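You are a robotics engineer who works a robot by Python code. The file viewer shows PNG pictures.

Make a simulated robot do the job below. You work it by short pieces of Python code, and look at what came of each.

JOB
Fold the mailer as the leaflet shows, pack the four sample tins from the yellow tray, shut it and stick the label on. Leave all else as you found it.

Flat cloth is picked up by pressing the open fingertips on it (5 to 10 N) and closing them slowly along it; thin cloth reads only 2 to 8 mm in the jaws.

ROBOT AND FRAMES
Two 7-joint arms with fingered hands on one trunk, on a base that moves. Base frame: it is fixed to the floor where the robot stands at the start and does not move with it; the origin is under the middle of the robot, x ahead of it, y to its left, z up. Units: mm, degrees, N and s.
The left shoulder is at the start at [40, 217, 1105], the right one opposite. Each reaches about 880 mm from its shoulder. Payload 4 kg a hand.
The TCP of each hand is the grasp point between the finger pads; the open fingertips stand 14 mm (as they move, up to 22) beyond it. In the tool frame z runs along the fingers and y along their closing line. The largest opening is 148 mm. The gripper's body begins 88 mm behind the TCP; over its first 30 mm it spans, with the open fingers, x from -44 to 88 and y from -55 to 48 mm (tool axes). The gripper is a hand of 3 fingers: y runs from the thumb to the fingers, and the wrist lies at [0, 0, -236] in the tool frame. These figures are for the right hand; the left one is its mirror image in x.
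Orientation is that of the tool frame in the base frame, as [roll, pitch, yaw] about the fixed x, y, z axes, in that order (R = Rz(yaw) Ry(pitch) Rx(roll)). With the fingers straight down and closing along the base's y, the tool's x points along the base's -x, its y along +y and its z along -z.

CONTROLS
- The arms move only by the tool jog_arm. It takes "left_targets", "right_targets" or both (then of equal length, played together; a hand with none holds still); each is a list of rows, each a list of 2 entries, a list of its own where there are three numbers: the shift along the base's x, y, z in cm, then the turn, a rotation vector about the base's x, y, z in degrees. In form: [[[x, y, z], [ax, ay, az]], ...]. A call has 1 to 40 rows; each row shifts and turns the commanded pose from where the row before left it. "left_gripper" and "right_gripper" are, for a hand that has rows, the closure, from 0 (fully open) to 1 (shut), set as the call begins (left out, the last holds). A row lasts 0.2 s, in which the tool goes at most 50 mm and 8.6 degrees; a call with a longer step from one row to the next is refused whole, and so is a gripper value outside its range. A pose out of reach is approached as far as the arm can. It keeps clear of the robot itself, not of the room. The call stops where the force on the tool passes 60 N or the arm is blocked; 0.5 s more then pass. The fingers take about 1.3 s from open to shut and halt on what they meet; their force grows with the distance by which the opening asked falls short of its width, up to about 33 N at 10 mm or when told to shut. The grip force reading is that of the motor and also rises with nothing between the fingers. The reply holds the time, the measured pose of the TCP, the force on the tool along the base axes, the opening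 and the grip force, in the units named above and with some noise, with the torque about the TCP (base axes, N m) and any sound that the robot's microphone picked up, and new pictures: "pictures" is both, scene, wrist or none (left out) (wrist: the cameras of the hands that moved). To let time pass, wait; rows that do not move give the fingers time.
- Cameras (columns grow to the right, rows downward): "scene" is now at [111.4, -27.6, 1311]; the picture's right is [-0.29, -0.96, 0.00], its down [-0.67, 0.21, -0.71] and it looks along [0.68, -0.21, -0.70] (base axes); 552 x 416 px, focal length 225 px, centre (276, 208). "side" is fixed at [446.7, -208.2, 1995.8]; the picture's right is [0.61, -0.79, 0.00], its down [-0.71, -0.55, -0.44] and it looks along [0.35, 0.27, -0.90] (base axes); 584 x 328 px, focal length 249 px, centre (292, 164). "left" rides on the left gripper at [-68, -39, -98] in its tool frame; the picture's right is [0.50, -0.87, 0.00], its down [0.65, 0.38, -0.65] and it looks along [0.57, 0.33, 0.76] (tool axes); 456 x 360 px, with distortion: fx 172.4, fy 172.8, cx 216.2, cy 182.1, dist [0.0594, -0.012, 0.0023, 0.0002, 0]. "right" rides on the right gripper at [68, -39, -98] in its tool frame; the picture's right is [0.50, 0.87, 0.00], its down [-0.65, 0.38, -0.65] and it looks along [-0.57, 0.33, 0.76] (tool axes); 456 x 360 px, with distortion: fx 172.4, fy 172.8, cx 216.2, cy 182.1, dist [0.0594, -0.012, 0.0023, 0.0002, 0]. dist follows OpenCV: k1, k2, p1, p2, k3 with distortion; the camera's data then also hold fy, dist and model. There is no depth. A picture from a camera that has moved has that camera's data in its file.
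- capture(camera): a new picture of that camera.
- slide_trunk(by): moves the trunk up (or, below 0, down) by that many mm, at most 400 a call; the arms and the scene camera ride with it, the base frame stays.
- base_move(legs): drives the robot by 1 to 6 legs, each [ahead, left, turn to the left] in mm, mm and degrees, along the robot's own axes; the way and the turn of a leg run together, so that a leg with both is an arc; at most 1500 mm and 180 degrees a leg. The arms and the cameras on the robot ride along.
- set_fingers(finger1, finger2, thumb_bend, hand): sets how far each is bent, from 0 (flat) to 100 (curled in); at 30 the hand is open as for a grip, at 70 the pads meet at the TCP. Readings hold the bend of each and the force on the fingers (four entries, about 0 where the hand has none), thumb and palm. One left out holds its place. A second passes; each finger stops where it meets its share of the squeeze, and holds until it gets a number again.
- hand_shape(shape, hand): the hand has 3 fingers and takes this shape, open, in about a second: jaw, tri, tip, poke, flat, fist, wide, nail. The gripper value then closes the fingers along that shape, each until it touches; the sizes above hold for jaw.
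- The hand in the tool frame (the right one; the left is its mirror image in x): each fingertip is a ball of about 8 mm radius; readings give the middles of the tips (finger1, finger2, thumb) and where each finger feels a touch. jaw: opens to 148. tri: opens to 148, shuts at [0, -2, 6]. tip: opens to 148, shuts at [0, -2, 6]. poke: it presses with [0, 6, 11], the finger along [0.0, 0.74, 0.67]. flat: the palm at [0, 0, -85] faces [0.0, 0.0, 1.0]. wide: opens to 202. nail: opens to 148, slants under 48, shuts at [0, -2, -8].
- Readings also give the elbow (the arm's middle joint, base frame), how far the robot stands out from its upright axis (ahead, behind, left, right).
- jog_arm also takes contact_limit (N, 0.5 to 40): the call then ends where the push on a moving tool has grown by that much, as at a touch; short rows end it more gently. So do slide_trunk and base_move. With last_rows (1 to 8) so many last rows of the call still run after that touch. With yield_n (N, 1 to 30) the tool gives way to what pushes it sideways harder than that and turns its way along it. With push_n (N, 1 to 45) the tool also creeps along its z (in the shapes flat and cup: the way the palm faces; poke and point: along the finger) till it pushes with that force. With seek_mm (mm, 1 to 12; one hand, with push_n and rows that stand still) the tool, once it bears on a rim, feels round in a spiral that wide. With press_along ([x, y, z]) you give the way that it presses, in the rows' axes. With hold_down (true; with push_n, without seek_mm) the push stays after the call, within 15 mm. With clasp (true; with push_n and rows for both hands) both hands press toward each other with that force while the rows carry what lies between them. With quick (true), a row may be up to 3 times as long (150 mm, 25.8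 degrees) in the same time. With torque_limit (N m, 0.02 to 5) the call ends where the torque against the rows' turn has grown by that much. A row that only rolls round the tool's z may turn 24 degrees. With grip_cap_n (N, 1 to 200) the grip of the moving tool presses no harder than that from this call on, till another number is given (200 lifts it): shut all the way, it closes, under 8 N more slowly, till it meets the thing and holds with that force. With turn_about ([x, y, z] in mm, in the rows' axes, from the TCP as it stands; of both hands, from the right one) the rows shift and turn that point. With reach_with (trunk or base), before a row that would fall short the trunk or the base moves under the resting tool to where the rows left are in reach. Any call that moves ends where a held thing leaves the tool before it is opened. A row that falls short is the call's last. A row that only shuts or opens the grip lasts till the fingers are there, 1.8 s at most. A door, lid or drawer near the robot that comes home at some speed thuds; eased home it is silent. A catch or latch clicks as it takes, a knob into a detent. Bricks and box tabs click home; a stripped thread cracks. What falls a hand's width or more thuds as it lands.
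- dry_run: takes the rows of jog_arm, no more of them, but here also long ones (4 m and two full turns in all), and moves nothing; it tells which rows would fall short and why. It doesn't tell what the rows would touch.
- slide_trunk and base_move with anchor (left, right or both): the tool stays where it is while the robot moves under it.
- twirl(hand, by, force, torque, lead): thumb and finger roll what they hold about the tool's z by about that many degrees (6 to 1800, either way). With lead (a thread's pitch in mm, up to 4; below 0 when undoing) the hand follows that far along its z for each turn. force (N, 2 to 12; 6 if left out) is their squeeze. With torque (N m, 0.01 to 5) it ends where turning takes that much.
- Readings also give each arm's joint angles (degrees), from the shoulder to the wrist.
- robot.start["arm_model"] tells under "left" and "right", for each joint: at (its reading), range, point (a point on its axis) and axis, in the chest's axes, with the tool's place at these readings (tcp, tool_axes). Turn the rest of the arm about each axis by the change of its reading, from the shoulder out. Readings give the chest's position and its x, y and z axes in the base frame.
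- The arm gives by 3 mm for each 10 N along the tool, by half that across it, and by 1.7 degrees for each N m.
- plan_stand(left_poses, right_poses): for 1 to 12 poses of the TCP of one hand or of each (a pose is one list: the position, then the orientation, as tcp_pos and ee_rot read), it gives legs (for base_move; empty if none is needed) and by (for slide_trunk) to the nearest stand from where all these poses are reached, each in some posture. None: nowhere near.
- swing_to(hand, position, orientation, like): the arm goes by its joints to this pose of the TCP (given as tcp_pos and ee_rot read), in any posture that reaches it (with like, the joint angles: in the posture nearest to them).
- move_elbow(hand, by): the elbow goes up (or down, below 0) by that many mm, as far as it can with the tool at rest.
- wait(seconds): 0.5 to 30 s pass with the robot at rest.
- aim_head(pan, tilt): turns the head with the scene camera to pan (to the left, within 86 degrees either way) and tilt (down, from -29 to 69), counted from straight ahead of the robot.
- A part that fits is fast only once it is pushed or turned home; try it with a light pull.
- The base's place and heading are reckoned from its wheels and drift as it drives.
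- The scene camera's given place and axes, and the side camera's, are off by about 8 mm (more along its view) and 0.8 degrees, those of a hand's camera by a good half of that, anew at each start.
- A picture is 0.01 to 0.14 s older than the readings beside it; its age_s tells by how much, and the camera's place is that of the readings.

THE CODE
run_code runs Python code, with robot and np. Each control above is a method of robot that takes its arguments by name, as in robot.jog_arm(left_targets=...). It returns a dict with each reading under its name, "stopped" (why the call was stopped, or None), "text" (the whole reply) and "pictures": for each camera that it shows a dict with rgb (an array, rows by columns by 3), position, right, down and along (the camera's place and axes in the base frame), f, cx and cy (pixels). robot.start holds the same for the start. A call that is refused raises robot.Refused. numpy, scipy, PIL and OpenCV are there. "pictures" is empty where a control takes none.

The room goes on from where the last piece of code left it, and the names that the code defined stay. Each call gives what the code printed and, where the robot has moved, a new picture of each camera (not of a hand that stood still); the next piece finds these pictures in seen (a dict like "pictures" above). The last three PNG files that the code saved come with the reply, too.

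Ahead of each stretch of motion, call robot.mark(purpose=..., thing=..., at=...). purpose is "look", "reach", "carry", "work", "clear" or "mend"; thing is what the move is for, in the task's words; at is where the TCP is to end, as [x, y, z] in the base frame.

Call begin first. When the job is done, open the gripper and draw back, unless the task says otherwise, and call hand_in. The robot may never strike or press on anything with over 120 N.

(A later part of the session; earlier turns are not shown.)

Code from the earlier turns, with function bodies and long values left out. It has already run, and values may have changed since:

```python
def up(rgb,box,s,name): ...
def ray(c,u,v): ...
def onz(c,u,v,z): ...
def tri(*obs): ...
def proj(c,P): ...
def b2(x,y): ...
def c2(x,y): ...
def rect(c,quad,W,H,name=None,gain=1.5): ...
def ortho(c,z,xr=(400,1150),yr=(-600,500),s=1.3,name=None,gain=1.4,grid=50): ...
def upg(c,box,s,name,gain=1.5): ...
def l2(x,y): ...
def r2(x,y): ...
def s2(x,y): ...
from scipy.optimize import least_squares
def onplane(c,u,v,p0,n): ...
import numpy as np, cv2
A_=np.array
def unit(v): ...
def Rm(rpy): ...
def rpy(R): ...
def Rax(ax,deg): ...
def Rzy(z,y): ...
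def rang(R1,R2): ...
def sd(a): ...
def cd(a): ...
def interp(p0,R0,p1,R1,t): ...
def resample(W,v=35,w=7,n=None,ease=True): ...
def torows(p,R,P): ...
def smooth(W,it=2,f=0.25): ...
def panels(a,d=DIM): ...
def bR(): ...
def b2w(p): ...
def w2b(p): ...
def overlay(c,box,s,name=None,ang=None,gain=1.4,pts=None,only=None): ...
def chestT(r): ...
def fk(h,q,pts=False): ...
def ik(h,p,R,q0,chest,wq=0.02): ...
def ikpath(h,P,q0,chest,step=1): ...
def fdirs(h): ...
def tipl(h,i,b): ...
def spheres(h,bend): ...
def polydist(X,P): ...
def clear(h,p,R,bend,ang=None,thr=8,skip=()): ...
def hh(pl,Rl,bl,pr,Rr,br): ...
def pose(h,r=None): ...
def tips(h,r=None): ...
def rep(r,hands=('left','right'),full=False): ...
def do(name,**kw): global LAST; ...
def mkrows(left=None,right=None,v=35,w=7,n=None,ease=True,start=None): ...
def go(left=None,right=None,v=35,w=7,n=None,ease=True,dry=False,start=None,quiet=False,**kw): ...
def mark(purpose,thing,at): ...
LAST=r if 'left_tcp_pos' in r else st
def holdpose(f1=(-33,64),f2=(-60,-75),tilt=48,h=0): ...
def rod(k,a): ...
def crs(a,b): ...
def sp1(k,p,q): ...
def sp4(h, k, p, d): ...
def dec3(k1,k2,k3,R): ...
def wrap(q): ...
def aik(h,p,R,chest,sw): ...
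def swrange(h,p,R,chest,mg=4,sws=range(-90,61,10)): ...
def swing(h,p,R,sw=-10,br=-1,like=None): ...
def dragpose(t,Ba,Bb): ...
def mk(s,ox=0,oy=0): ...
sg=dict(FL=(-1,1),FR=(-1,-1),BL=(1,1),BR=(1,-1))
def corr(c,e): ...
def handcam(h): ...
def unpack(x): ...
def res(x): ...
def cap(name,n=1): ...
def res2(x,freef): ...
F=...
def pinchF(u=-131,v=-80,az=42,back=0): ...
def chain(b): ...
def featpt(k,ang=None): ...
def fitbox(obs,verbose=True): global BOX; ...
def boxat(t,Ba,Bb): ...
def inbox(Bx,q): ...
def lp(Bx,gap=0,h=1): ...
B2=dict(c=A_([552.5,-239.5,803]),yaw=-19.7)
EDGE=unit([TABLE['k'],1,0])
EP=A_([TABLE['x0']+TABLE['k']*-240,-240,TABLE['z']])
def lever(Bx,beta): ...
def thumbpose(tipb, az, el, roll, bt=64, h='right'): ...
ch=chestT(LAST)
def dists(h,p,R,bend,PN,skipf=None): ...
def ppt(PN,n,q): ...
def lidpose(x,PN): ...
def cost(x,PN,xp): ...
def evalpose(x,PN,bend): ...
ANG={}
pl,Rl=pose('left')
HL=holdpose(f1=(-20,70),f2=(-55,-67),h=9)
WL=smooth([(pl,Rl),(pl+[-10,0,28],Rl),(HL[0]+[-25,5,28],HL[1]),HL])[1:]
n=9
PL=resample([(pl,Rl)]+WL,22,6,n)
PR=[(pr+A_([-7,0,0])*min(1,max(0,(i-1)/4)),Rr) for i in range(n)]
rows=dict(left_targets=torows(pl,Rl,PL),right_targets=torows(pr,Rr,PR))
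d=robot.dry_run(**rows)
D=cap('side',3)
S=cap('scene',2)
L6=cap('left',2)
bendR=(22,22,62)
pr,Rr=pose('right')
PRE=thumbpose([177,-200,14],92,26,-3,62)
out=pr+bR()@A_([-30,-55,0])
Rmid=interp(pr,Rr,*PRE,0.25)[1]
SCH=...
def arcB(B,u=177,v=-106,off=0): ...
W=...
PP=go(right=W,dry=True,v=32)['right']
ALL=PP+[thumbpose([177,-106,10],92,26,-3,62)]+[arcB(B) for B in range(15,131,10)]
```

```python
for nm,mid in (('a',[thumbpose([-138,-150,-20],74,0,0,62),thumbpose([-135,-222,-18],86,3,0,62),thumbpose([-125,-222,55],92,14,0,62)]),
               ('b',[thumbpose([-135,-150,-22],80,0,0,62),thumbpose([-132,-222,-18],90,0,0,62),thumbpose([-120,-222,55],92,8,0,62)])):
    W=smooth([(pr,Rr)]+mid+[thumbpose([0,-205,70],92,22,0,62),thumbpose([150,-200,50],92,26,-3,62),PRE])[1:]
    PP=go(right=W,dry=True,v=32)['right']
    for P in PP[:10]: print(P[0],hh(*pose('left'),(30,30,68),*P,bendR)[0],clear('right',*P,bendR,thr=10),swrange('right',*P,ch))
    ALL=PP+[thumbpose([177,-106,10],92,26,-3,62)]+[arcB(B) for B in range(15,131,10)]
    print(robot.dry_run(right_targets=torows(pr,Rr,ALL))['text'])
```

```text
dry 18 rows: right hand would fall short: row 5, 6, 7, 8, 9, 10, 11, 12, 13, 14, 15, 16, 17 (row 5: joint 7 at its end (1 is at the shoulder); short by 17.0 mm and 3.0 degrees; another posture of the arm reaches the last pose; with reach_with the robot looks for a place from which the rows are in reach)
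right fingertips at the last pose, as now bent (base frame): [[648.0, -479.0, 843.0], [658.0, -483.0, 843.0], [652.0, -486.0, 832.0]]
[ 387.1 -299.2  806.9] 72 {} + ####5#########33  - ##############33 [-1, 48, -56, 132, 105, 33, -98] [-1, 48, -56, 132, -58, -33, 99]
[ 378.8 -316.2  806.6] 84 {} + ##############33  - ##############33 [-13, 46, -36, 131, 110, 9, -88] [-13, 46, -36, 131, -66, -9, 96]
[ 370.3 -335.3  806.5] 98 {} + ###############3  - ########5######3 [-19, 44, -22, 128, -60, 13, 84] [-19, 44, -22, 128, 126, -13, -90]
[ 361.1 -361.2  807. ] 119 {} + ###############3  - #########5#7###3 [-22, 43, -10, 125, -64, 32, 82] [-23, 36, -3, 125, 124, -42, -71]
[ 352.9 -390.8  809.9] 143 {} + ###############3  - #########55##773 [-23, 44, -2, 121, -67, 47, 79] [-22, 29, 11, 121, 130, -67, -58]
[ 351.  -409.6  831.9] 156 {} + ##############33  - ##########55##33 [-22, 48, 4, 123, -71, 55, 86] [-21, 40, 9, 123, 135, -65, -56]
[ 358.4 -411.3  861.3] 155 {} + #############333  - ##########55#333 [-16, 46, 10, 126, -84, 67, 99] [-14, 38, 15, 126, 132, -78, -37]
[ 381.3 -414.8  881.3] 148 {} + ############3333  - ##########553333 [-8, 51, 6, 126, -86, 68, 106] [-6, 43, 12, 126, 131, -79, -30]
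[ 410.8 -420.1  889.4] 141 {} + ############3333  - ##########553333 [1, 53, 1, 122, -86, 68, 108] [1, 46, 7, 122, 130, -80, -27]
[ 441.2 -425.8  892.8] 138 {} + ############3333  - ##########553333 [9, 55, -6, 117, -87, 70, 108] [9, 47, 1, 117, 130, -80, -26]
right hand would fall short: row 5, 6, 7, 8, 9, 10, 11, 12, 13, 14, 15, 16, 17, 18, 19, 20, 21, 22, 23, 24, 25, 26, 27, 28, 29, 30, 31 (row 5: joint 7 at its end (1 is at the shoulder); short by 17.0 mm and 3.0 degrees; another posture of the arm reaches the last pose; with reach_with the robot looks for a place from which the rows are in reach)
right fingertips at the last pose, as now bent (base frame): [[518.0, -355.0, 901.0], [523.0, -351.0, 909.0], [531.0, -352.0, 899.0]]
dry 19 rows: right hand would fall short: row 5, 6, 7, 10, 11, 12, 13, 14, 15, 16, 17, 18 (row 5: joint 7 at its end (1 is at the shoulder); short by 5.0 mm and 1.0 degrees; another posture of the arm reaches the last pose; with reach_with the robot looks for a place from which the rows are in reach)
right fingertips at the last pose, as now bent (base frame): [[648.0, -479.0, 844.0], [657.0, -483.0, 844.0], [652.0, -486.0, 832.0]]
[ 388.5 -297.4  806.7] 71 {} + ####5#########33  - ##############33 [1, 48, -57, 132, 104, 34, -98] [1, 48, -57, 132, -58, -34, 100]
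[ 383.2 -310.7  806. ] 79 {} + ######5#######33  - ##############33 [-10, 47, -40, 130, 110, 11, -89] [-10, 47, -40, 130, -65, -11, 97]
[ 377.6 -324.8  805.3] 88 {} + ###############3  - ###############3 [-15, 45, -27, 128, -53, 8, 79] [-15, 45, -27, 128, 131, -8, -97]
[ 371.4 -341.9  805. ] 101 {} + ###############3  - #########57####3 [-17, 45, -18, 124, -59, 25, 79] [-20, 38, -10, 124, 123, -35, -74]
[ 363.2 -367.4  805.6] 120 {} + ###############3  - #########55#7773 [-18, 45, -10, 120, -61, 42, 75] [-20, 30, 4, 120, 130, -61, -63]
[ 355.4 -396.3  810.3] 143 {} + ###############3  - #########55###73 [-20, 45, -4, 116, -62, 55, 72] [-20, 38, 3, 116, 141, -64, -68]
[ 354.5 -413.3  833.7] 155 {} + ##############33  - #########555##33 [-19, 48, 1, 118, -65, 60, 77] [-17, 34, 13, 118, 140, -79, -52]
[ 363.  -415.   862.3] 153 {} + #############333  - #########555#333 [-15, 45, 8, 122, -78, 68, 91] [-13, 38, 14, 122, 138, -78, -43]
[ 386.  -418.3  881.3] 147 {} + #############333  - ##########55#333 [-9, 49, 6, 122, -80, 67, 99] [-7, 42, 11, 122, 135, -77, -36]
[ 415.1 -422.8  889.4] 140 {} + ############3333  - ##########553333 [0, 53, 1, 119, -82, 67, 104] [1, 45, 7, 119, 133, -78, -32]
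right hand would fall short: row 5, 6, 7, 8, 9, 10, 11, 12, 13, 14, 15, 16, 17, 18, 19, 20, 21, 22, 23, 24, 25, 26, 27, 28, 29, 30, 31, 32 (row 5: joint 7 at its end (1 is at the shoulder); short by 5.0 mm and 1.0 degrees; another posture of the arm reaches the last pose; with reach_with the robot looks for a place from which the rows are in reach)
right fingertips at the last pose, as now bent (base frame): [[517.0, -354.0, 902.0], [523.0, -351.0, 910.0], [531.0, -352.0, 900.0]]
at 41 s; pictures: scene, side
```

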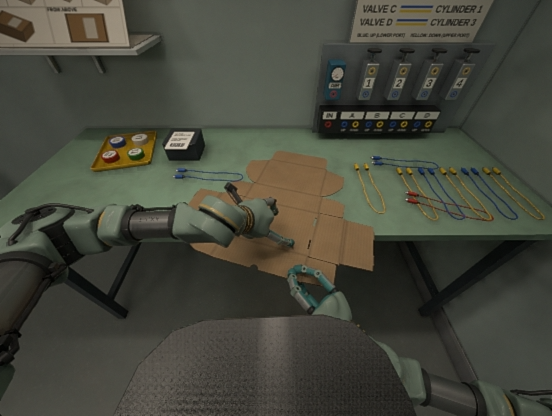

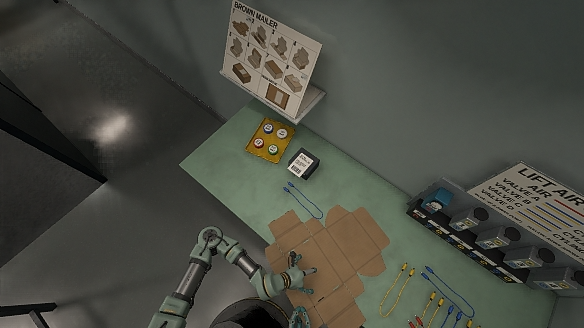

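```python
for az,el in ((62,0),(66,6),(58,-5)):
    W=smooth([(pr,Rr),thumbpose([-137,-160,-20],(58+az)/2,0,0,62),thumbpose([-135,-225,-18],az,el/2,0,62),thumbpose([-112,-228,55],az,el,0,62)])[1:]
    PP=go(right=W,dry=True,v=32)['right']
    for P in PP[1::2]+PP[-1:]: print(P[0],clear('right',*P,bendR,thr=10),swrange('right',*P,ch))
```

```text
dry 8 rows: right hand would fall short: row 3, 4, 5, 6, 7, 8 (row 3: the arm would meet the robot's body; short by 21.0 mm and 2.0 degrees; another posture of the arm reaches the last pose; with reach_with the robot looks for a place from which the rows are in reach)
right fingertips at the last pose, as now bent (base frame): [[363.0, -417.0, 885.0], [370.0, -424.0, 884.0], [367.0, -420.0, 872.0]]
[ 372.7 -328.6  806.5] {} + ##############33  - ##############33 [-17, 46, -36, 133, 107, 16, -92] [-17, 46, -36, 133, -65, -16, 96]
[ 352.1 -380.9  807.2] {} + ################  - ################ [-32, 44, -13, 131, -25, 9, 48] [-32, 44, -13, 131, 159, -9, -127]
[ 351.2 -417.5  841. ] {} + ###############3  - #########57####3 [-36, 36, 8, 134, -74, 27, 94] [-35, 28, 13, 134, 115, -38, -62]
[ 362.6 -423.3  881.2] {} + ##############33  - #########5####33 [-35, 40, 11, 139, -83, 24, 112] [-33, 32, 15, 139, 108, -36, -48]
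[ 362.6 -423.3  881.2] {} + ##############33  - #########5####33 [-35, 40, 11, 139, -83, 24, 112] [-33, 32, 15, 139, 108, -36, -48]
dry 8 rows: every row is in reach
right fingertips at the last pose, as now bent (base frame): [[365.0, -415.0, 886.0], [372.0, -422.0, 885.0], [368.0, -419.0, 872.0]]
[ 372.9 -328.7  806.5] {} + ######5#######33  - ##############33 [-17, 45, -34, 133, 109, 13, -92] [-17, 45, -34, 133, -65, -13, 95]
[ 352.8 -381.1  807.4] {} + ################  - #########7###### [-31, 45, -11, 131, -46, 11, 70] [-32, 37, -4, 131, 117, -21, -79]
[ 353.1 -416.8  842. ] {} + ###############3  - ###############3 [-35, 39, 9, 135, -83, 32, 105] [-35, 39, 9, 135, 113, -32, -59]
[ 364.8 -422.   882.2] {} + 4444444444444433  - 4444444444744433 
[ 364.8 -422.   882.2] {} + 4444444444444433  - 4444444444744433 
dry 8 rows: right hand would fall short: row 3, 4, 5, 6, 7, 8 (row 3: the arm would meet the robot's body; short by 21.0 mm and 1.0 degrees; another posture of the arm reaches the last pose; with reach_with the robot looks for a place from which the rows are in reach)
right fingertips at the last pose, as now bent (base frame): [[361.0, -418.0, 884.0], [367.0, -425.0, 883.0], [366.0, -420.0, 871.0]]
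[ 372.5 -328.5  806.5] {} + ##############33  - ##############33 [-16, 46, -38, 133, 106, 19, -93] [-16, 46, -38, 133, -64, -19, 96]
[ 351.4 -380.6  806.9] {} + ################  - ########5####### [-32, 43, -15, 131, 7, 8, 14] [-34, 35, -8, 131, 129, -13, -99]
[ 349.5 -417.8  840. ] {} + ################  - #########5###### [-38, 41, 0, 133, -35, 15, 58] [-38, 33, 6, 133, 129, -23, -87]
[ 360.6 -424.   880.2] {} + ###############3  - #########7#####3 [-36, 37, 8, 138, -67, 19, 94] [-36, 37, 8, 138, 122, -19, -76]
[ 360.6 -424.   880.2] {} + ###############3  - #########7#####3 [-36, 37, 8, 138, -67, 19, 94] [-36, 37, 8, 138, 122, -19, -76]
at 41 s; pictures: scene, side
```

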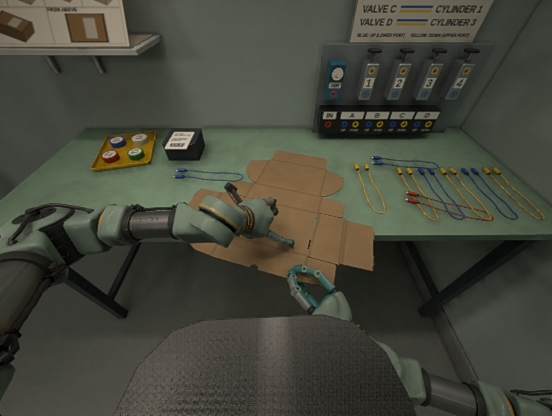

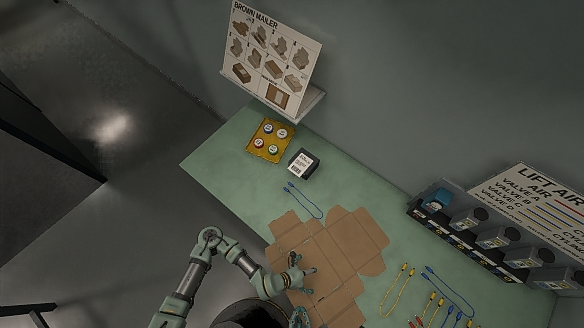

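```python
az,el=67,6
W=smooth([(pr,Rr),thumbpose([-137,-160,-20],(58+az)/2,0,0,62),thumbpose([-135,-225,-18],az,el/2,0,62),thumbpose([-112,-228,58],az+4,el,0,62),thumbpose([10,-210,70],88,20,0,62),thumbpose([150,-200,50],92,26,-3,62),PRE])[1:]
PP=go(right=W,dry=True,v=32)['right']
for P in PP: print(P[0],clear('right',*P,bendR,thr=12))
ALL=PP+[thumbpose([177,-106,10],92,26,-3,62)]+[arcB(B) for B in range(15,131,10)]
print(robot.dry_run(right_targets=torows(pr,Rr,ALL))['text'])
```

```text
dry 17 rows: right hand would fall short: row 8, 9, 10, 11, 12, 13, 14, 15, 16 (row 8: joint 3, 7 at its end (1 is at the shoulder); short by 22.0 mm and 4.0 degrees; another posture of the arm reaches the last pose; with reach_with the robot looks for a place from which the rows are in reach)
right fingertips at the last pose, as now bent (base frame): [[648.0, -479.0, 844.0], [658.0, -483.0, 843.0], [652.0, -486.0, 832.0]]
[ 384.4 -304.7  806.8] {'F:tip2': 10.4, 'FR:tip2': 11.8}
[ 371.1 -332.9  806.5] {'FR:tip2': 10.7}
[ 359.3 -361.7  806.8] {'FR:tip2': 10.5}
[ 350.1 -391.2  808.6] {}
[ 349.9 -412.8  828.8] {}
[ 358.1 -419.   857.8] {}
[ 380.2 -424.1  878.5] {}
[ 408.8 -429.3  889.1] {}
[ 439.3 -434.1  892.9] {}
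[ 469.9 -439.6  894.4] {}
[ 500.4 -445.9  893.9] {}
[ 530.7 -452.8  891.7] {}
[ 560.7 -460.3  887.9] {}
[ 590.3 -468.1  882.4] {}
[ 619.1 -475.9  873.7] {}
[ 642.  -483.1  854.8] {}
[ 650.8 -486.2  842.3] {'table:f2.1': 7.4, 'table:f2.2': 7.7, 'table:tip2': 7.7}
right hand would fall short: row 8, 9, 10, 11, 12, 13, 14, 15, 16, 17, 18, 19, 20, 21, 22, 23, 24, 25, 26, 27, 28, 29, 30 (row 8: joint 3, 7 at its end (1 is at the shoulder); short by 22.0 mm and 4.0 degrees; another posture of the arm reaches the last pose; with reach_with the robot looks for a place from which the rows are in reach)
right fingertips at the last pose, as now bent (base frame): [[517.0, -355.0, 901.0], [523.0, -351.0, 909.0], [531.0, -352.0, 899.0]]
at 41 s; pictures: scene, side
```

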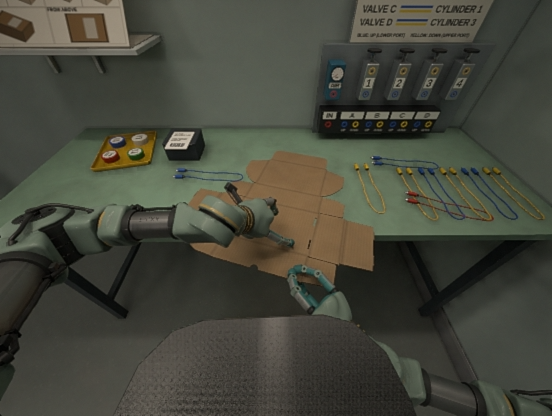

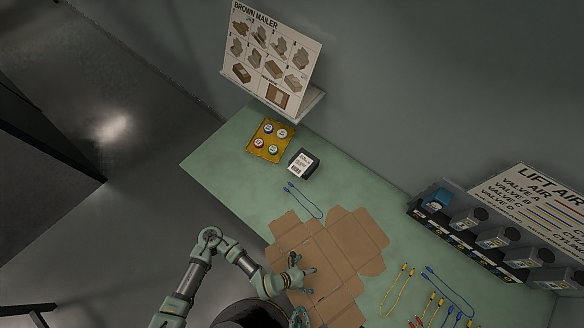

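```python
W=smooth([(pr,Rr),thumbpose([-137,-160,-20],62,0,0,62),thumbpose([-138,-228,-18],66,3,0,62),thumbpose([-135,-230,0],66,4,0,62)])[1:]
rows,PP=mkrows(right=W,v=30);d=robot.dry_run(**rows);print(d['text'])
if 'every row is in reach' in d['text']:
    mark('clear','mailer front wall',W[-1][0])
    r=do('set_fingers',hand='right',finger1=22,finger2=22,thumb_bend=62);rep(r,['right']);print(r['right_fingertips'])
    r=go(right=W,v=30)
    ch=chestT(LAST);q0=A_(LAST['right_joint angles'])
    for tgt,sw in ((thumbpose([-110,-228,75],80,12,0,62),-25),(thumbpose([-60,-228,100],88,18,0,62),-20),(thumbpose([100,-215,110],92,26,-3,62),-15)):
        q1=[q for q,m,e in aik('right',*tgt,ch,sw) if q[5]>0][0];print(q1)
        for t in np.linspace(0,1,7):
            tp,R_=fk('right',q0+(q1-q0)*t);tp=tp+ch[0]+[4,0,-4];print('  ',w2b(tp),hh(*pose('left'),(30,30,68),tp,R_,bendR)[0],clear('right',tp,R_,bendR,thr=15))
```

```text
right hand would fall short: row 4 (row 4: the arm would meet the robot's body; short by 25.0 mm and 2.0 degrees; another posture of the arm reaches the last pose; with reach_with the robot looks for a place from which the rows are in reach)
right fingertips at the last pose, as now bent (base frame): [[342.0, -410.0, 830.0], [349.0, -417.0, 829.0], [346.0, -413.0, 817.0]]
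at 41 s; pictures: scene, side
```

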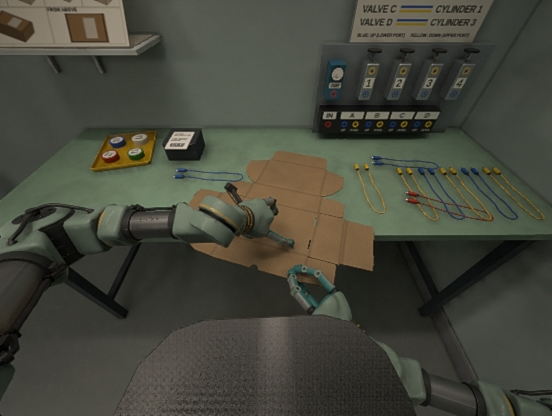

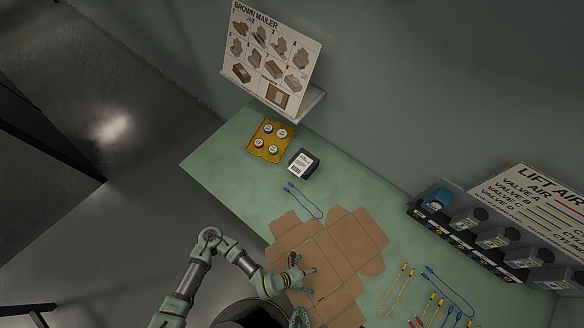

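```python
az,el=67,6
W=smooth([(pr,Rr),thumbpose([-137,-160,-20],(58+az)/2,0,0,62),thumbpose([-135,-225,-18],az,el/2,0,62),thumbpose([-112,-228,55],az+3,el,0,62)])[1:]
rows,PP=mkrows(right=W,v=32);d=robot.dry_run(**rows);print(d['text'])
if 'every row is in reach' in d['text']:
    mark('clear','mailer front wall',W[-1][0])
    r=do('set_fingers',hand='right',finger1=22,finger2=22,thumb_bend=62);rep(r,['right']);print(r['right_fingertips'])
    r=go(right=W,v=32)
    ch=chestT(LAST);q0=A_(LAST['right_joint angles'])
    for tgt,sw in ((thumbpose([-60,-228,100],88,18,0,62),-20),(thumbpose([100,-215,110],92,26,-3,62),-15)):
        q1=[q for q,m,e in aik('right',*tgt,ch,sw) if q[5]>0][0];print(q1)
        for t in np.linspace(0,1,7):
            tp,R_=fk('right',q0+(q1-q0)*t);tp=tp+ch[0]+[4,0,-4];print('  ',w2b(tp),hh(*pose('left'),(30,30,68),tp,R_,bendR)[0],clear('right',tp,R_,bendR,thr=15))
```

```text
every row is in reach
right fingertips at the last pose, as now bent (base frame): [[365.0, -416.0, 885.0], [373.0, -422.0, 884.0], [369.0, -419.0, 872.0]]
t 42.3 stopped: None
  right p [391.0, -290.9, 806.7] rot [89.9, -0.1, 123.4] F [-0.4, 0.1, -0.1] T [0.01, 0.01, -0.03] w 84.0 gf 0.1 bend [27.0, 28.0, 62.0] ff [0.1, 0.0, 0.1, 0.0, 0.1, 0.1]
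    q [4.2, 45.8, -63.8, 131.8, -56.2, -43.3, 100.8] elbow [90.3, -680.6, 833.6] tips(box) [[-191.8, -55.7, 46.7], [-73.0, -144.2, 45.6], [-130.4, -98.4, -19.3]]
  >> left_mean force: [-0.09, -0.2, 0.44]
  >> left_touch: [[-74.3, 48.7, 11.9], -, -]
  >> right_mean force: [0.06, 0.25, 0.03]
[[74.0, 42.9, 3.5], [-74.1, 42.0, 4.0], [-0.8, -23.0, 6.1]]
t 44.7 stopped: None
  right p [366.9, -422.9, 882.2] rot [96.1, -0.1, 140.4] F [-0.2, -0.2, -0.2] T [0.0, 0.0, 0.01] w 89.3 gf 0.1 bend [22.0, 22.0, 63.0] ff [0.0, 0.0, 0.0, 0.0, 0.1, 0.1]
    q [7.4, 85.6, -57.0, 137.3, -99.3, -27.3, 162.8] elbow [77.3, -798.8, 1053.5] tips(box) [[-184.4, -202.0, 124.3], [-36.4, -256.5, 124.5], [-112.2, -231.7, 56.2]]
  >> left_touch: [[-75.4, 48.5, 12.0], -, -]
  >> right joints allow a turn about the tool's z of: [10.0, -360.0]
[  0.4  64.4  -0.9 124.5 -77.3  55.9 114.6]
   [-113.  -233.7   80. ] 158 {}
   [ -87.7 -223.    68.3] 142 {}
   [ -67.9 -215.9   64.6] 133 {}
   [ -54.6 -212.6   68.8] 131 {}
   [ -48.7 -213.3   80.8] 136 {}
   [ -50.3 -218.8  100.2] 147 {}
   [ -59.3 -230.1  126.3] 167 {}
[ 59.4  60.8 -54.7  86.3 -69.8  71.1  92.8]
   [-113.  -233.7   80. ] 158 {}
   [ -50.4 -240.8   36.4] 142 {'IR:f2.1': -4.3, 'IR:f2.2': -0.5, 'IR:tip2': 2.4}
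   [   4.9 -247.5   13. ] 122 {'IR:f2.1': 2.6, 'IR:f2.2': 1.5, 'IR:tip2': 3.1}
   [  48.7 -248.8   10.6] 123 {'IR:f2.1': 3.7, 'IR:f2.2': 1.3, 'IR:tip2': 5.4, 'table:f2.1': -3.6, 'table:f2.2': -20.3, 'table:tip2': -20.7}
   [  79.2 -242.2   30.1] 136 {'IR:f2.1': 1.5, 'IR:f2.2': 1.3, 'IR:tip2': 2.6, 'table:f2.0': 12.3, 'table:f2.1': 3.1, 'table:f2.2': -0.4, 'table:tip2': -1.1}
   [  96.1 -228.8   72.3] 160 {}
   [  99.4 -213.4  136.9] 193 {}
at 45 s; pictures: scene, right, side
```

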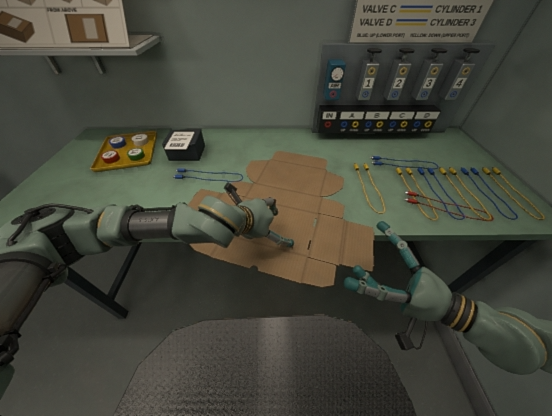

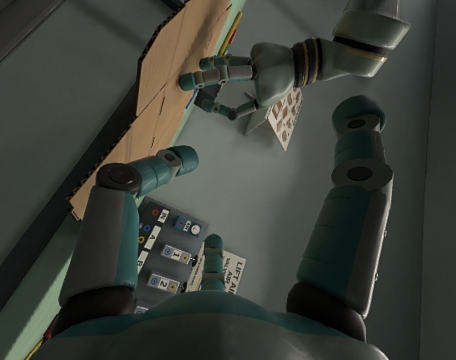

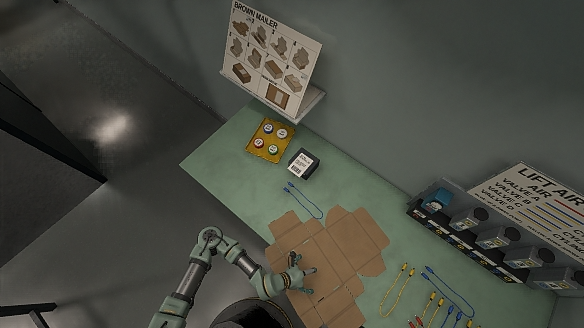

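```python
tgt=thumbpose([-55,-228,105],88,18,0,62)
mark('reach','mailer lid',PRE[0])
r=swing('right',*tgt,sw=-20,br=1)
if r:
    pr,Rr=pose('right')
    W=smooth([(pr,Rr),thumbpose([130,-205,65],92,26,-3,62),PRE])[1:]
    rows,PP=mkrows(right=W,v=35);ALL=PP['right']+[thumbpose([177,-106,10],92,26,-3,62)]+[arcB(B) for B in range(15,131,10)]
    d=robot.dry_run(right_targets=torows(pr,Rr,ALL));print(d['text'])
    if 'every row is in reach' in d['text']:
        r=go(right=W,v=35);print(r['right_fingertips'])
R6=cap('right',2);overlay(R6,(0,0,456,360),2.5,'a.png');
```

```text
t 47.3 stopped: None
  right p [421.5, -438.4, 934.1] rot [108.0, -0.3, 158.2] F [0.3, -0.5, -0.7] T [0.0, 0.03, 0.04] w 89.3 gf 0.0 bend [22.0, 22.0, 63.0] ff [0.0, 0.0, 0.0, 0.0, 0.1, 0.1]
    q [2.0, 66.6, -2.8, 124.2, -74.8, 53.9, 114.5] elbow [89.2, -772.7, 962.1] tips(box) [[-134.0, -212.5, 174.0], [23.5, -219.0, 173.9], [-57.0, -232.6, 107.9]]
  >> left_touch: [[-75.2, 49.2, 12.0], -, -]
every row is in reach
right fingertips at the last pose, as now bent (base frame): [[448.0, -381.0, 860.0], [519.0, -327.0, 990.0], [543.0, -352.0, 892.0]]
t 49.7 stopped: None
  right p [652.4, -485.7, 841.2] rot [116.0, 2.8, 164.0] F [-0.2, -0.2, 0.5] T [-0.06, 0.0, -0.01] w 89.5 gf 0.0 bend [22.0, 22.0, 63.0] ff [0.0, 0.1, 0.0, 0.0, 0.1, 0.0]
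    q [54.8, 40.9, -40.7, 52.6, -88.9, 89.9, 69.4] elbow [305.7, -659.4, 958.4] tips(box) [[95.4, -181.6, 74.2], [252.5, -172.0, 82.7], [177.9, -202.5, 15.3]]
  >> right joints allow a turn about the tool's z of: [100.0, -240.0]
[[78.6, 45.4, 2.1], [-79.1, 45.8, 1.2], [0.5, -22.5, 6.0]]
at 50 s; pictures: scene, right, side, a.png
```

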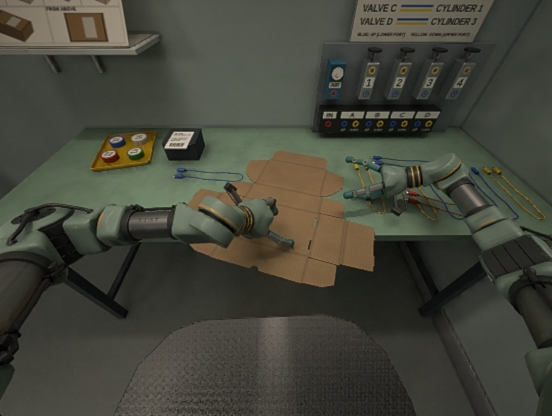

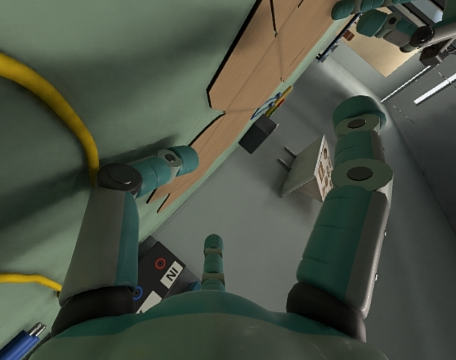

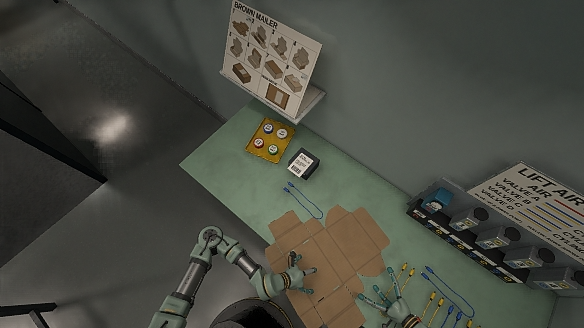

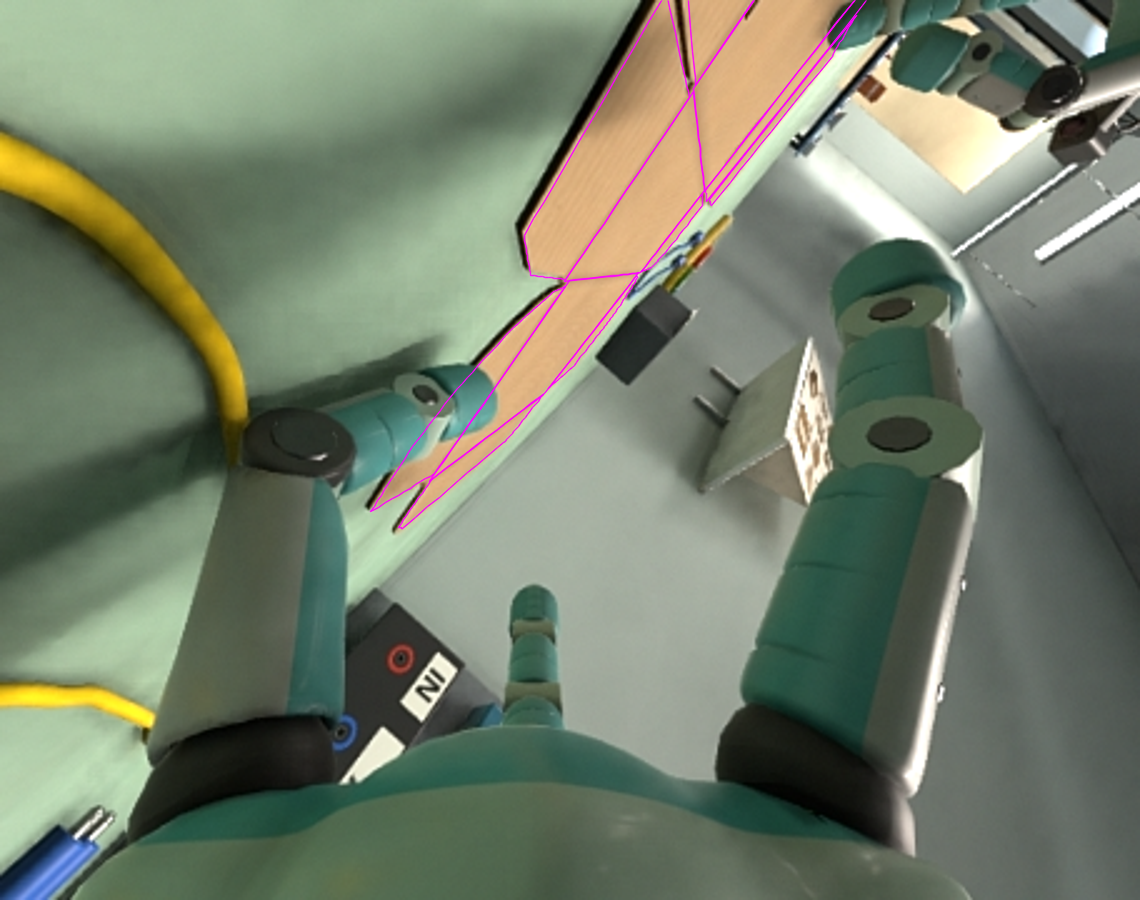

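```python
HL0=pose('left')
def levpose(P,beta):
    Q=Rax(EDGE,-beta);return EP+Q@(P[0]-EP)+[0,0,-1.0],Q@P[1]
W=[levpose(HL0,b) for b in (1.5,4,6.5,9,11.5,13.5,14.5)]
mark('work','mailer',W[-1][0])
r=do('jog_arm',left_targets=torows(*HL0,W),contact_limit=15);rep(r,['left'])
BOX=lever(B2,13)
R6=cap('right',2);S=cap('scene',2);D=cap('side',2)
overlay(R6,(0,0,456,360),2.5,'a.png');overlay(S,(130,90,430,330),4,'b.png');overlay(D,(240,160,420,328),6,'c.png');
```

```text
t 51.5 stopped: None
  left p [524.2, -238.2, 853.1] rot [-119.6, 7.1, -123.4] F [-1.1, 1.6, 4.1] T [-0.08, 0.17, -0.1] w 73.4 gf 1.5 bend [30.0, 31.0, 69.0] ff [0.1, 3.2, 0.0, 0.0, 0.0, 0.0]
    q [63.0, 28.0, -88.0, 128.8, 33.4, -90.1, -87.5] elbow [358.2, 142.8, 954.3] tips(box) [[-23.8, 68.6, 20.7], [-56.3, -69.3, 4.4], [-16.3, -11.9, 57.2]]
  >> left_touch: [-, [73.7, 46.3, 13.3], -]
  >> left joints allow a turn about the tool's z of: [150.0, -150.0]
at 52 s; pictures: scene, left, side, a.png, b.png, c.png
```

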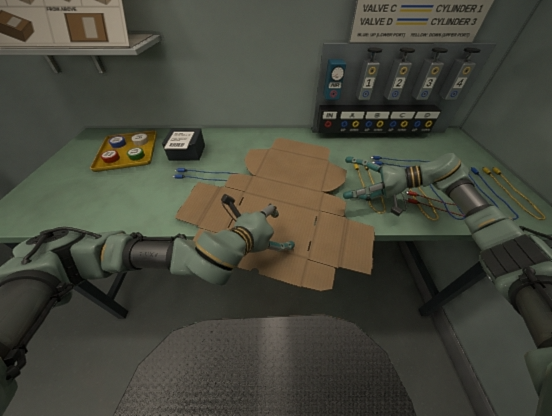

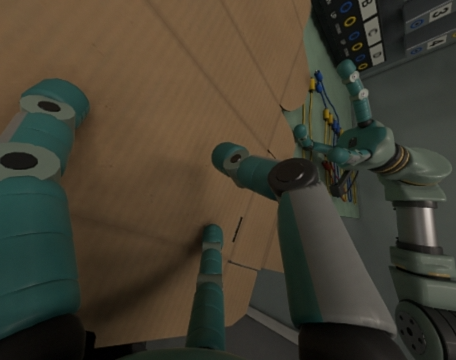

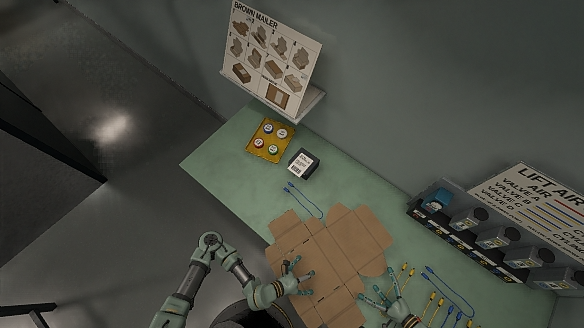

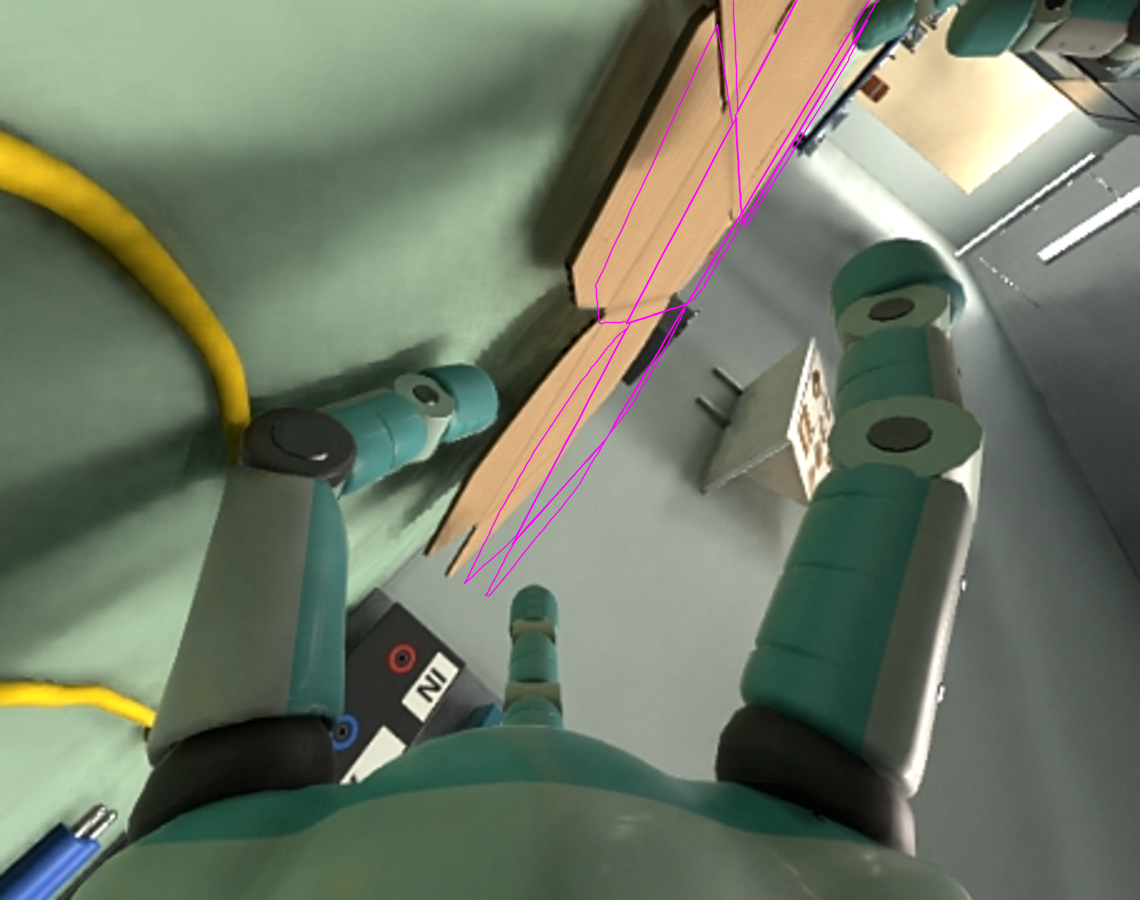

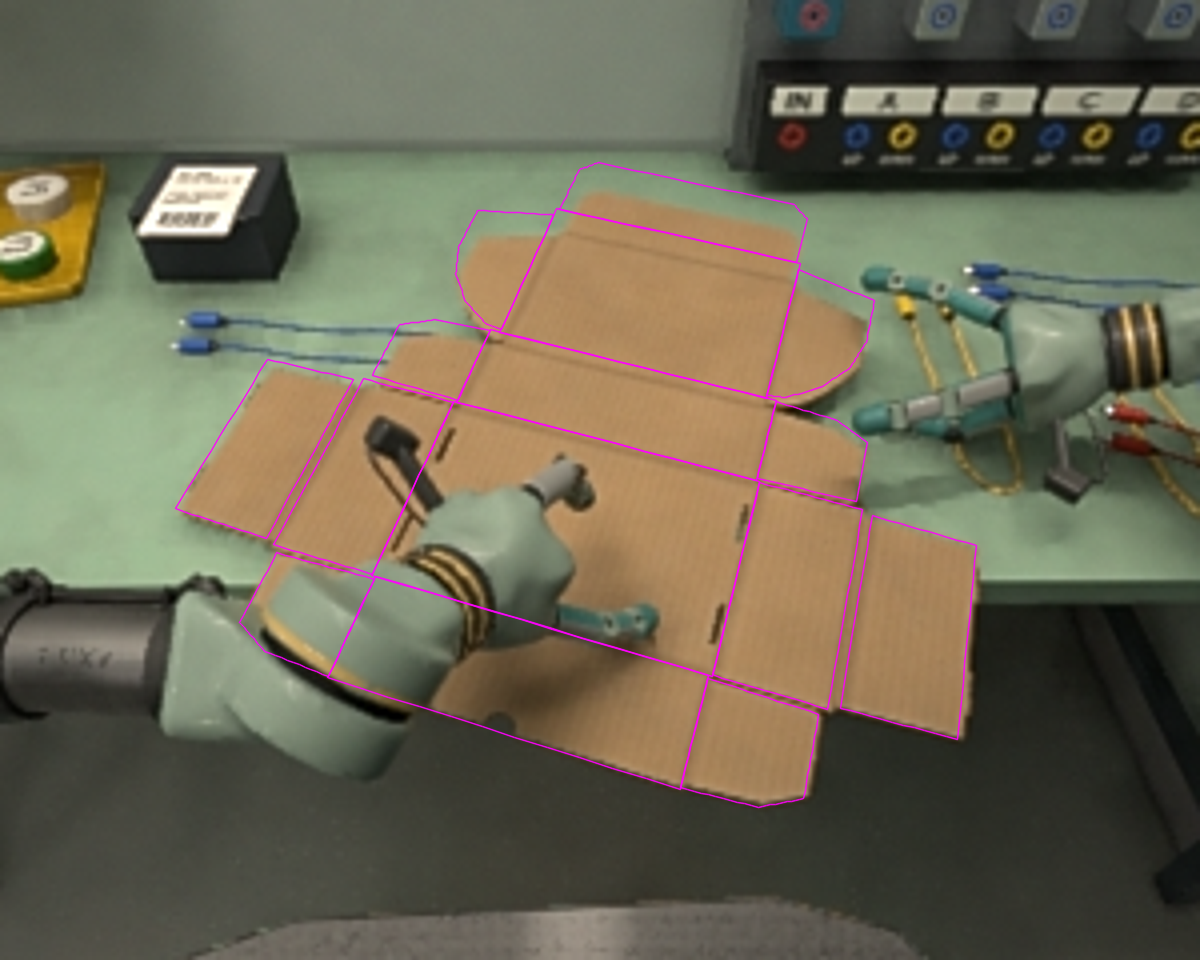

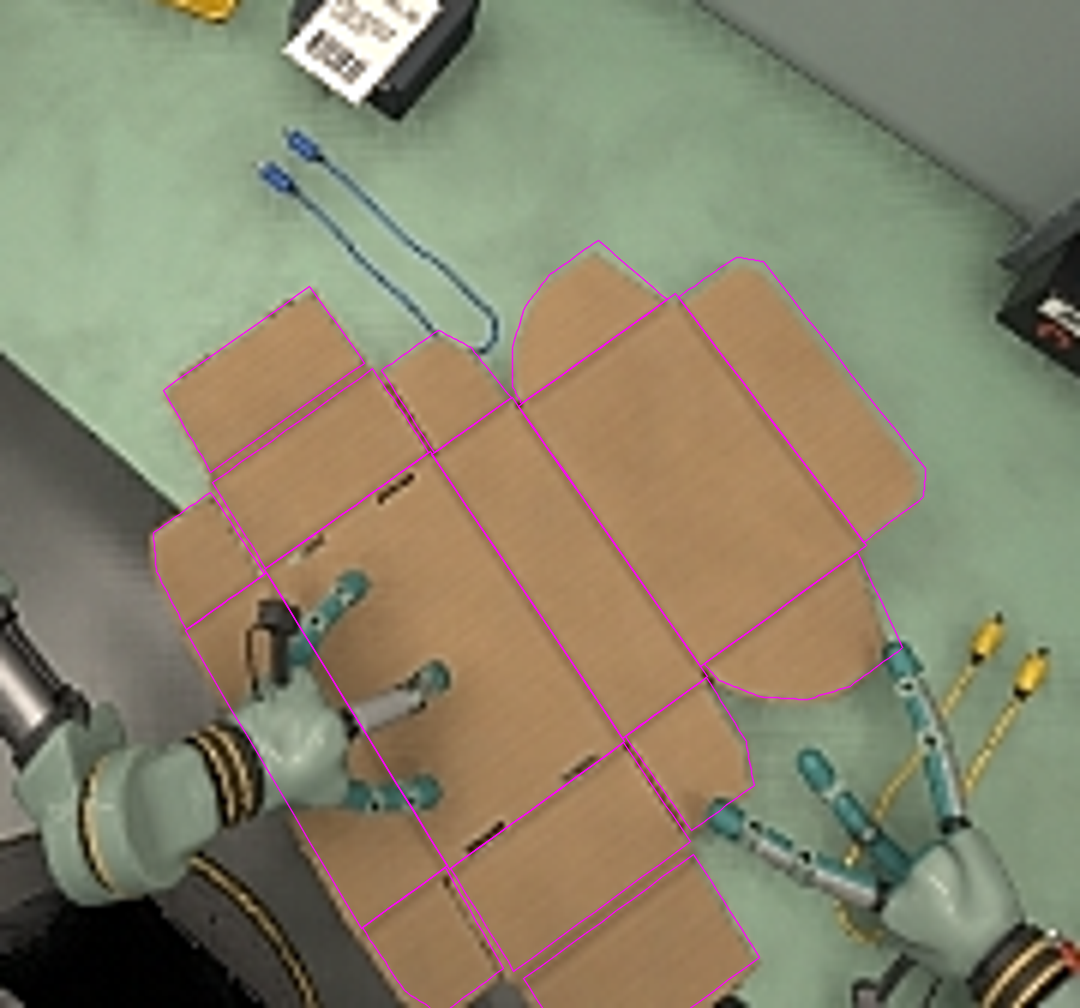

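```python
FP={'E_BR':('BR',(132.5,-190)),'E_BL':('BL',(132.5,190)),'E_FR':('FR',(-132.5,-190)),'E_FL':('FL',(-132.5,190)),
'Es_BR':('BR',(80,-188)),'Es_BL':('BL',(80,188)),'Es_FR':('FR',(-80,-188)),'Es_FL':('FL',(-80,188)),
'Df_R':('DR',(272.2,-175)),'Df_L':('DL',(272.2,175)),'Lf_R':('lid',(298,-108.8)),'Lf_L':('lid',(298,108.8)),'Lh_R':('B',(151.5,-112)),'Lh_L':('B',(151.5,112)),
'C_BR':('base',(77.5,-118.8)),'C_BL':('base',(77.5,118.8)),'C_FR':('base',(-77.5,-118.8)),'C_FL':('base',(-77.5,118.8)),
'Ft_R':('F',(-150.2,-117.6)),'Ft_L':('F',(-150.2,117.6)),'N':('F',(-141,0)),
'I_FR':('IR',(-70.3,-274.5)),'I_BR':('IR',(70.3,-274.5)),'I_FL':('IL',(-70.3,274.5)),'I_BL':('IL',(70.3,274.5)),
'St_FR':('SR',(-75.5,-194.5)),'St_BR':('SR',(75.5,-194.5)),'St_FL':('SL',(-75.5,194.5)),'St_BL':('SL',(75.5,194.5)),
'T_R':('tuck',(366,-91)),'T_L':('tuck',(366,91))}
for a in ('So','Si'):
    for s_ in sg: FP[a+'_'+s_]=('base',tuple(A_(F[a])*sg[s_]))
def fitang(obs,keys,posefree=False,beta=None,wp=0.02,apply=True):
    global BOX
    Bf=dict(BOX if beta is None else B2);a0=[ANG.get(k,0.) for k in keys];n=len(keys)
    def mkb(x):
        Bx=dict(c=Bf['c']+[x[n],x[n+1],0],yaw=Bf['yaw']+x[n+2])
        return lever(Bx,x[n+3]) if beta is not None else Bx
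    def f(x):
        a=dict(ANG);a.update(zip(keys,x[:n]));PN=panels(a);Bx=mkb(x);Q=Bx.get('R',Rax([0,0,1],Bx['yaw']));out=[]
        for c,m,O in obs:
            P=A_([Bx['c']+Q@ppt(PN,FP[k][0],[*FP[k][1],0]) for k in O]);out+=list((proj(c,P)-A_([m(*v) for v in O.values()])).ravel())
        return np.r_[out,wp*(x[:n]-a0),x[n:n+3]*(0.02 if posefree else 5),0.01*(x[n+3]-(beta or 0))]
    s=least_squares(f,np.r_[a0,0,0,0,beta or 0],loss='soft_l1');x=s.x
    res_={k:round(float(v),1) for k,v in zip(keys,x)};print(res_,'dpose',x[n:],'rms',round(float(np.sqrt(np.mean(s.fun[:-n-4]**2))),2))
    if apply: ANG.update(res_);BOX=mkb(x)
    return x
x=fitang([(R6,mk(2.5),dict(E_BR=(570,266),Df_R=(429,554),Lh_R=(602,314),C_BR=(723,108),Lf_R=(473,527))),
 (S,mk(4,130,90),dict(Df_L=(480,239),Lf_L=(567,232),Lf_R=(797,279),Df_R=(868,319),E_BL=(402,337),I_BL=(268,366),I_FL=(182,512),I_BR=(978,545),I_FR=(962,738),C_BR=(756,484),C_FR=(715,675)))],['B','lid','SL'],posefree=True,beta=12)
for u,v in ((177,-106),(177,-150),(190,-106),(135,-190)): print(u,v,b2w(ppt(panels(ANG),'lid',[u,v,-2.5]))[2]-801.3)
for v in (-170,-140,-106):
    print(v,clear('right',*thumbpose([177,v,9],92,25,-3,62),(22,22,62),thr=9))
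```

```text
{'B': -2.1, 'lid': -0.1, 'SL': 0.3} dpose [-0.9 -2.2  0.   9.9] rms 0.89
177 -106 26.12500314897568
177 -150 23.801870450922706
190 -106 27.770488878807328
135 -190 16.373746968900946
-170 {'table:f2.0': 7.9, 'table:f2.1': 1.4, 'table:f2.2': 2.6, 'table:tip2': 2.7}
-140 {'DR:f2.2': 5.5, 'DR:tip2': 7.4, 'table:f2.0': 7.9, 'table:f2.1': 1.4, 'table:f2.2': 2.6, 'table:tip2': 2.7}
-106 {'lid:f2.2': 8.0, 'DR:f2.0': 4.8, 'DR:f2.1': 5.5, 'DR:f2.2': 5.9, 'table:f2.0': 7.9, 'table:f2.1': 1.4, 'table:f2.2': 2.6, 'table:tip2': 2.7}
at 52 s; pictures: none, as the robot has not moved
```

```python
pr,Rr=pose('right')
INS=thumbpose([177,-105,10.5],92,26,-3,62)
W=smooth([(pr,Rr),thumbpose([177,-172,10.5],92,26,-3,62),INS])[1:]
mark('reach','mailer lid',INS[0])
r=go(right=W,v=16)
R6=cap('right',2);S=cap('scene',2)
overlay(R6,(0,0,456,360),2.5,'a.png');overlay(S,(130,90,430,330),4,'b.png');
```

```text
t 53.4 stopped: None
  right p [682.5, -398.3, 840.7] rot [116.3, 2.6, 163.3] F [0.1, -1.9, 3.9] T [-0.27, 0.08, -0.03] w 89.6 gf 0.2 bend [22.0, 22.0, 62.0] ff [0.1, 0.1, 0.0, 0.1, 0.0, 0.0]
    q [56.5, 32.6, -42.2, 54.2, -91.9, 80.9, 79.7] elbow [335.8, -617.4, 948.1] tips(box) [[105.6, -82.1, 54.6], [262.0, -74.8, 36.1], [177.7, -108.2, -14.8]]
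  >> left_touch: [-, [75.3, 46.7, 13.2], -]
  >> right joints allow a turn about the tool's z of: [90.0, -250.0]
at 53 s; pictures: scene, right, side, a.png, b.png
```

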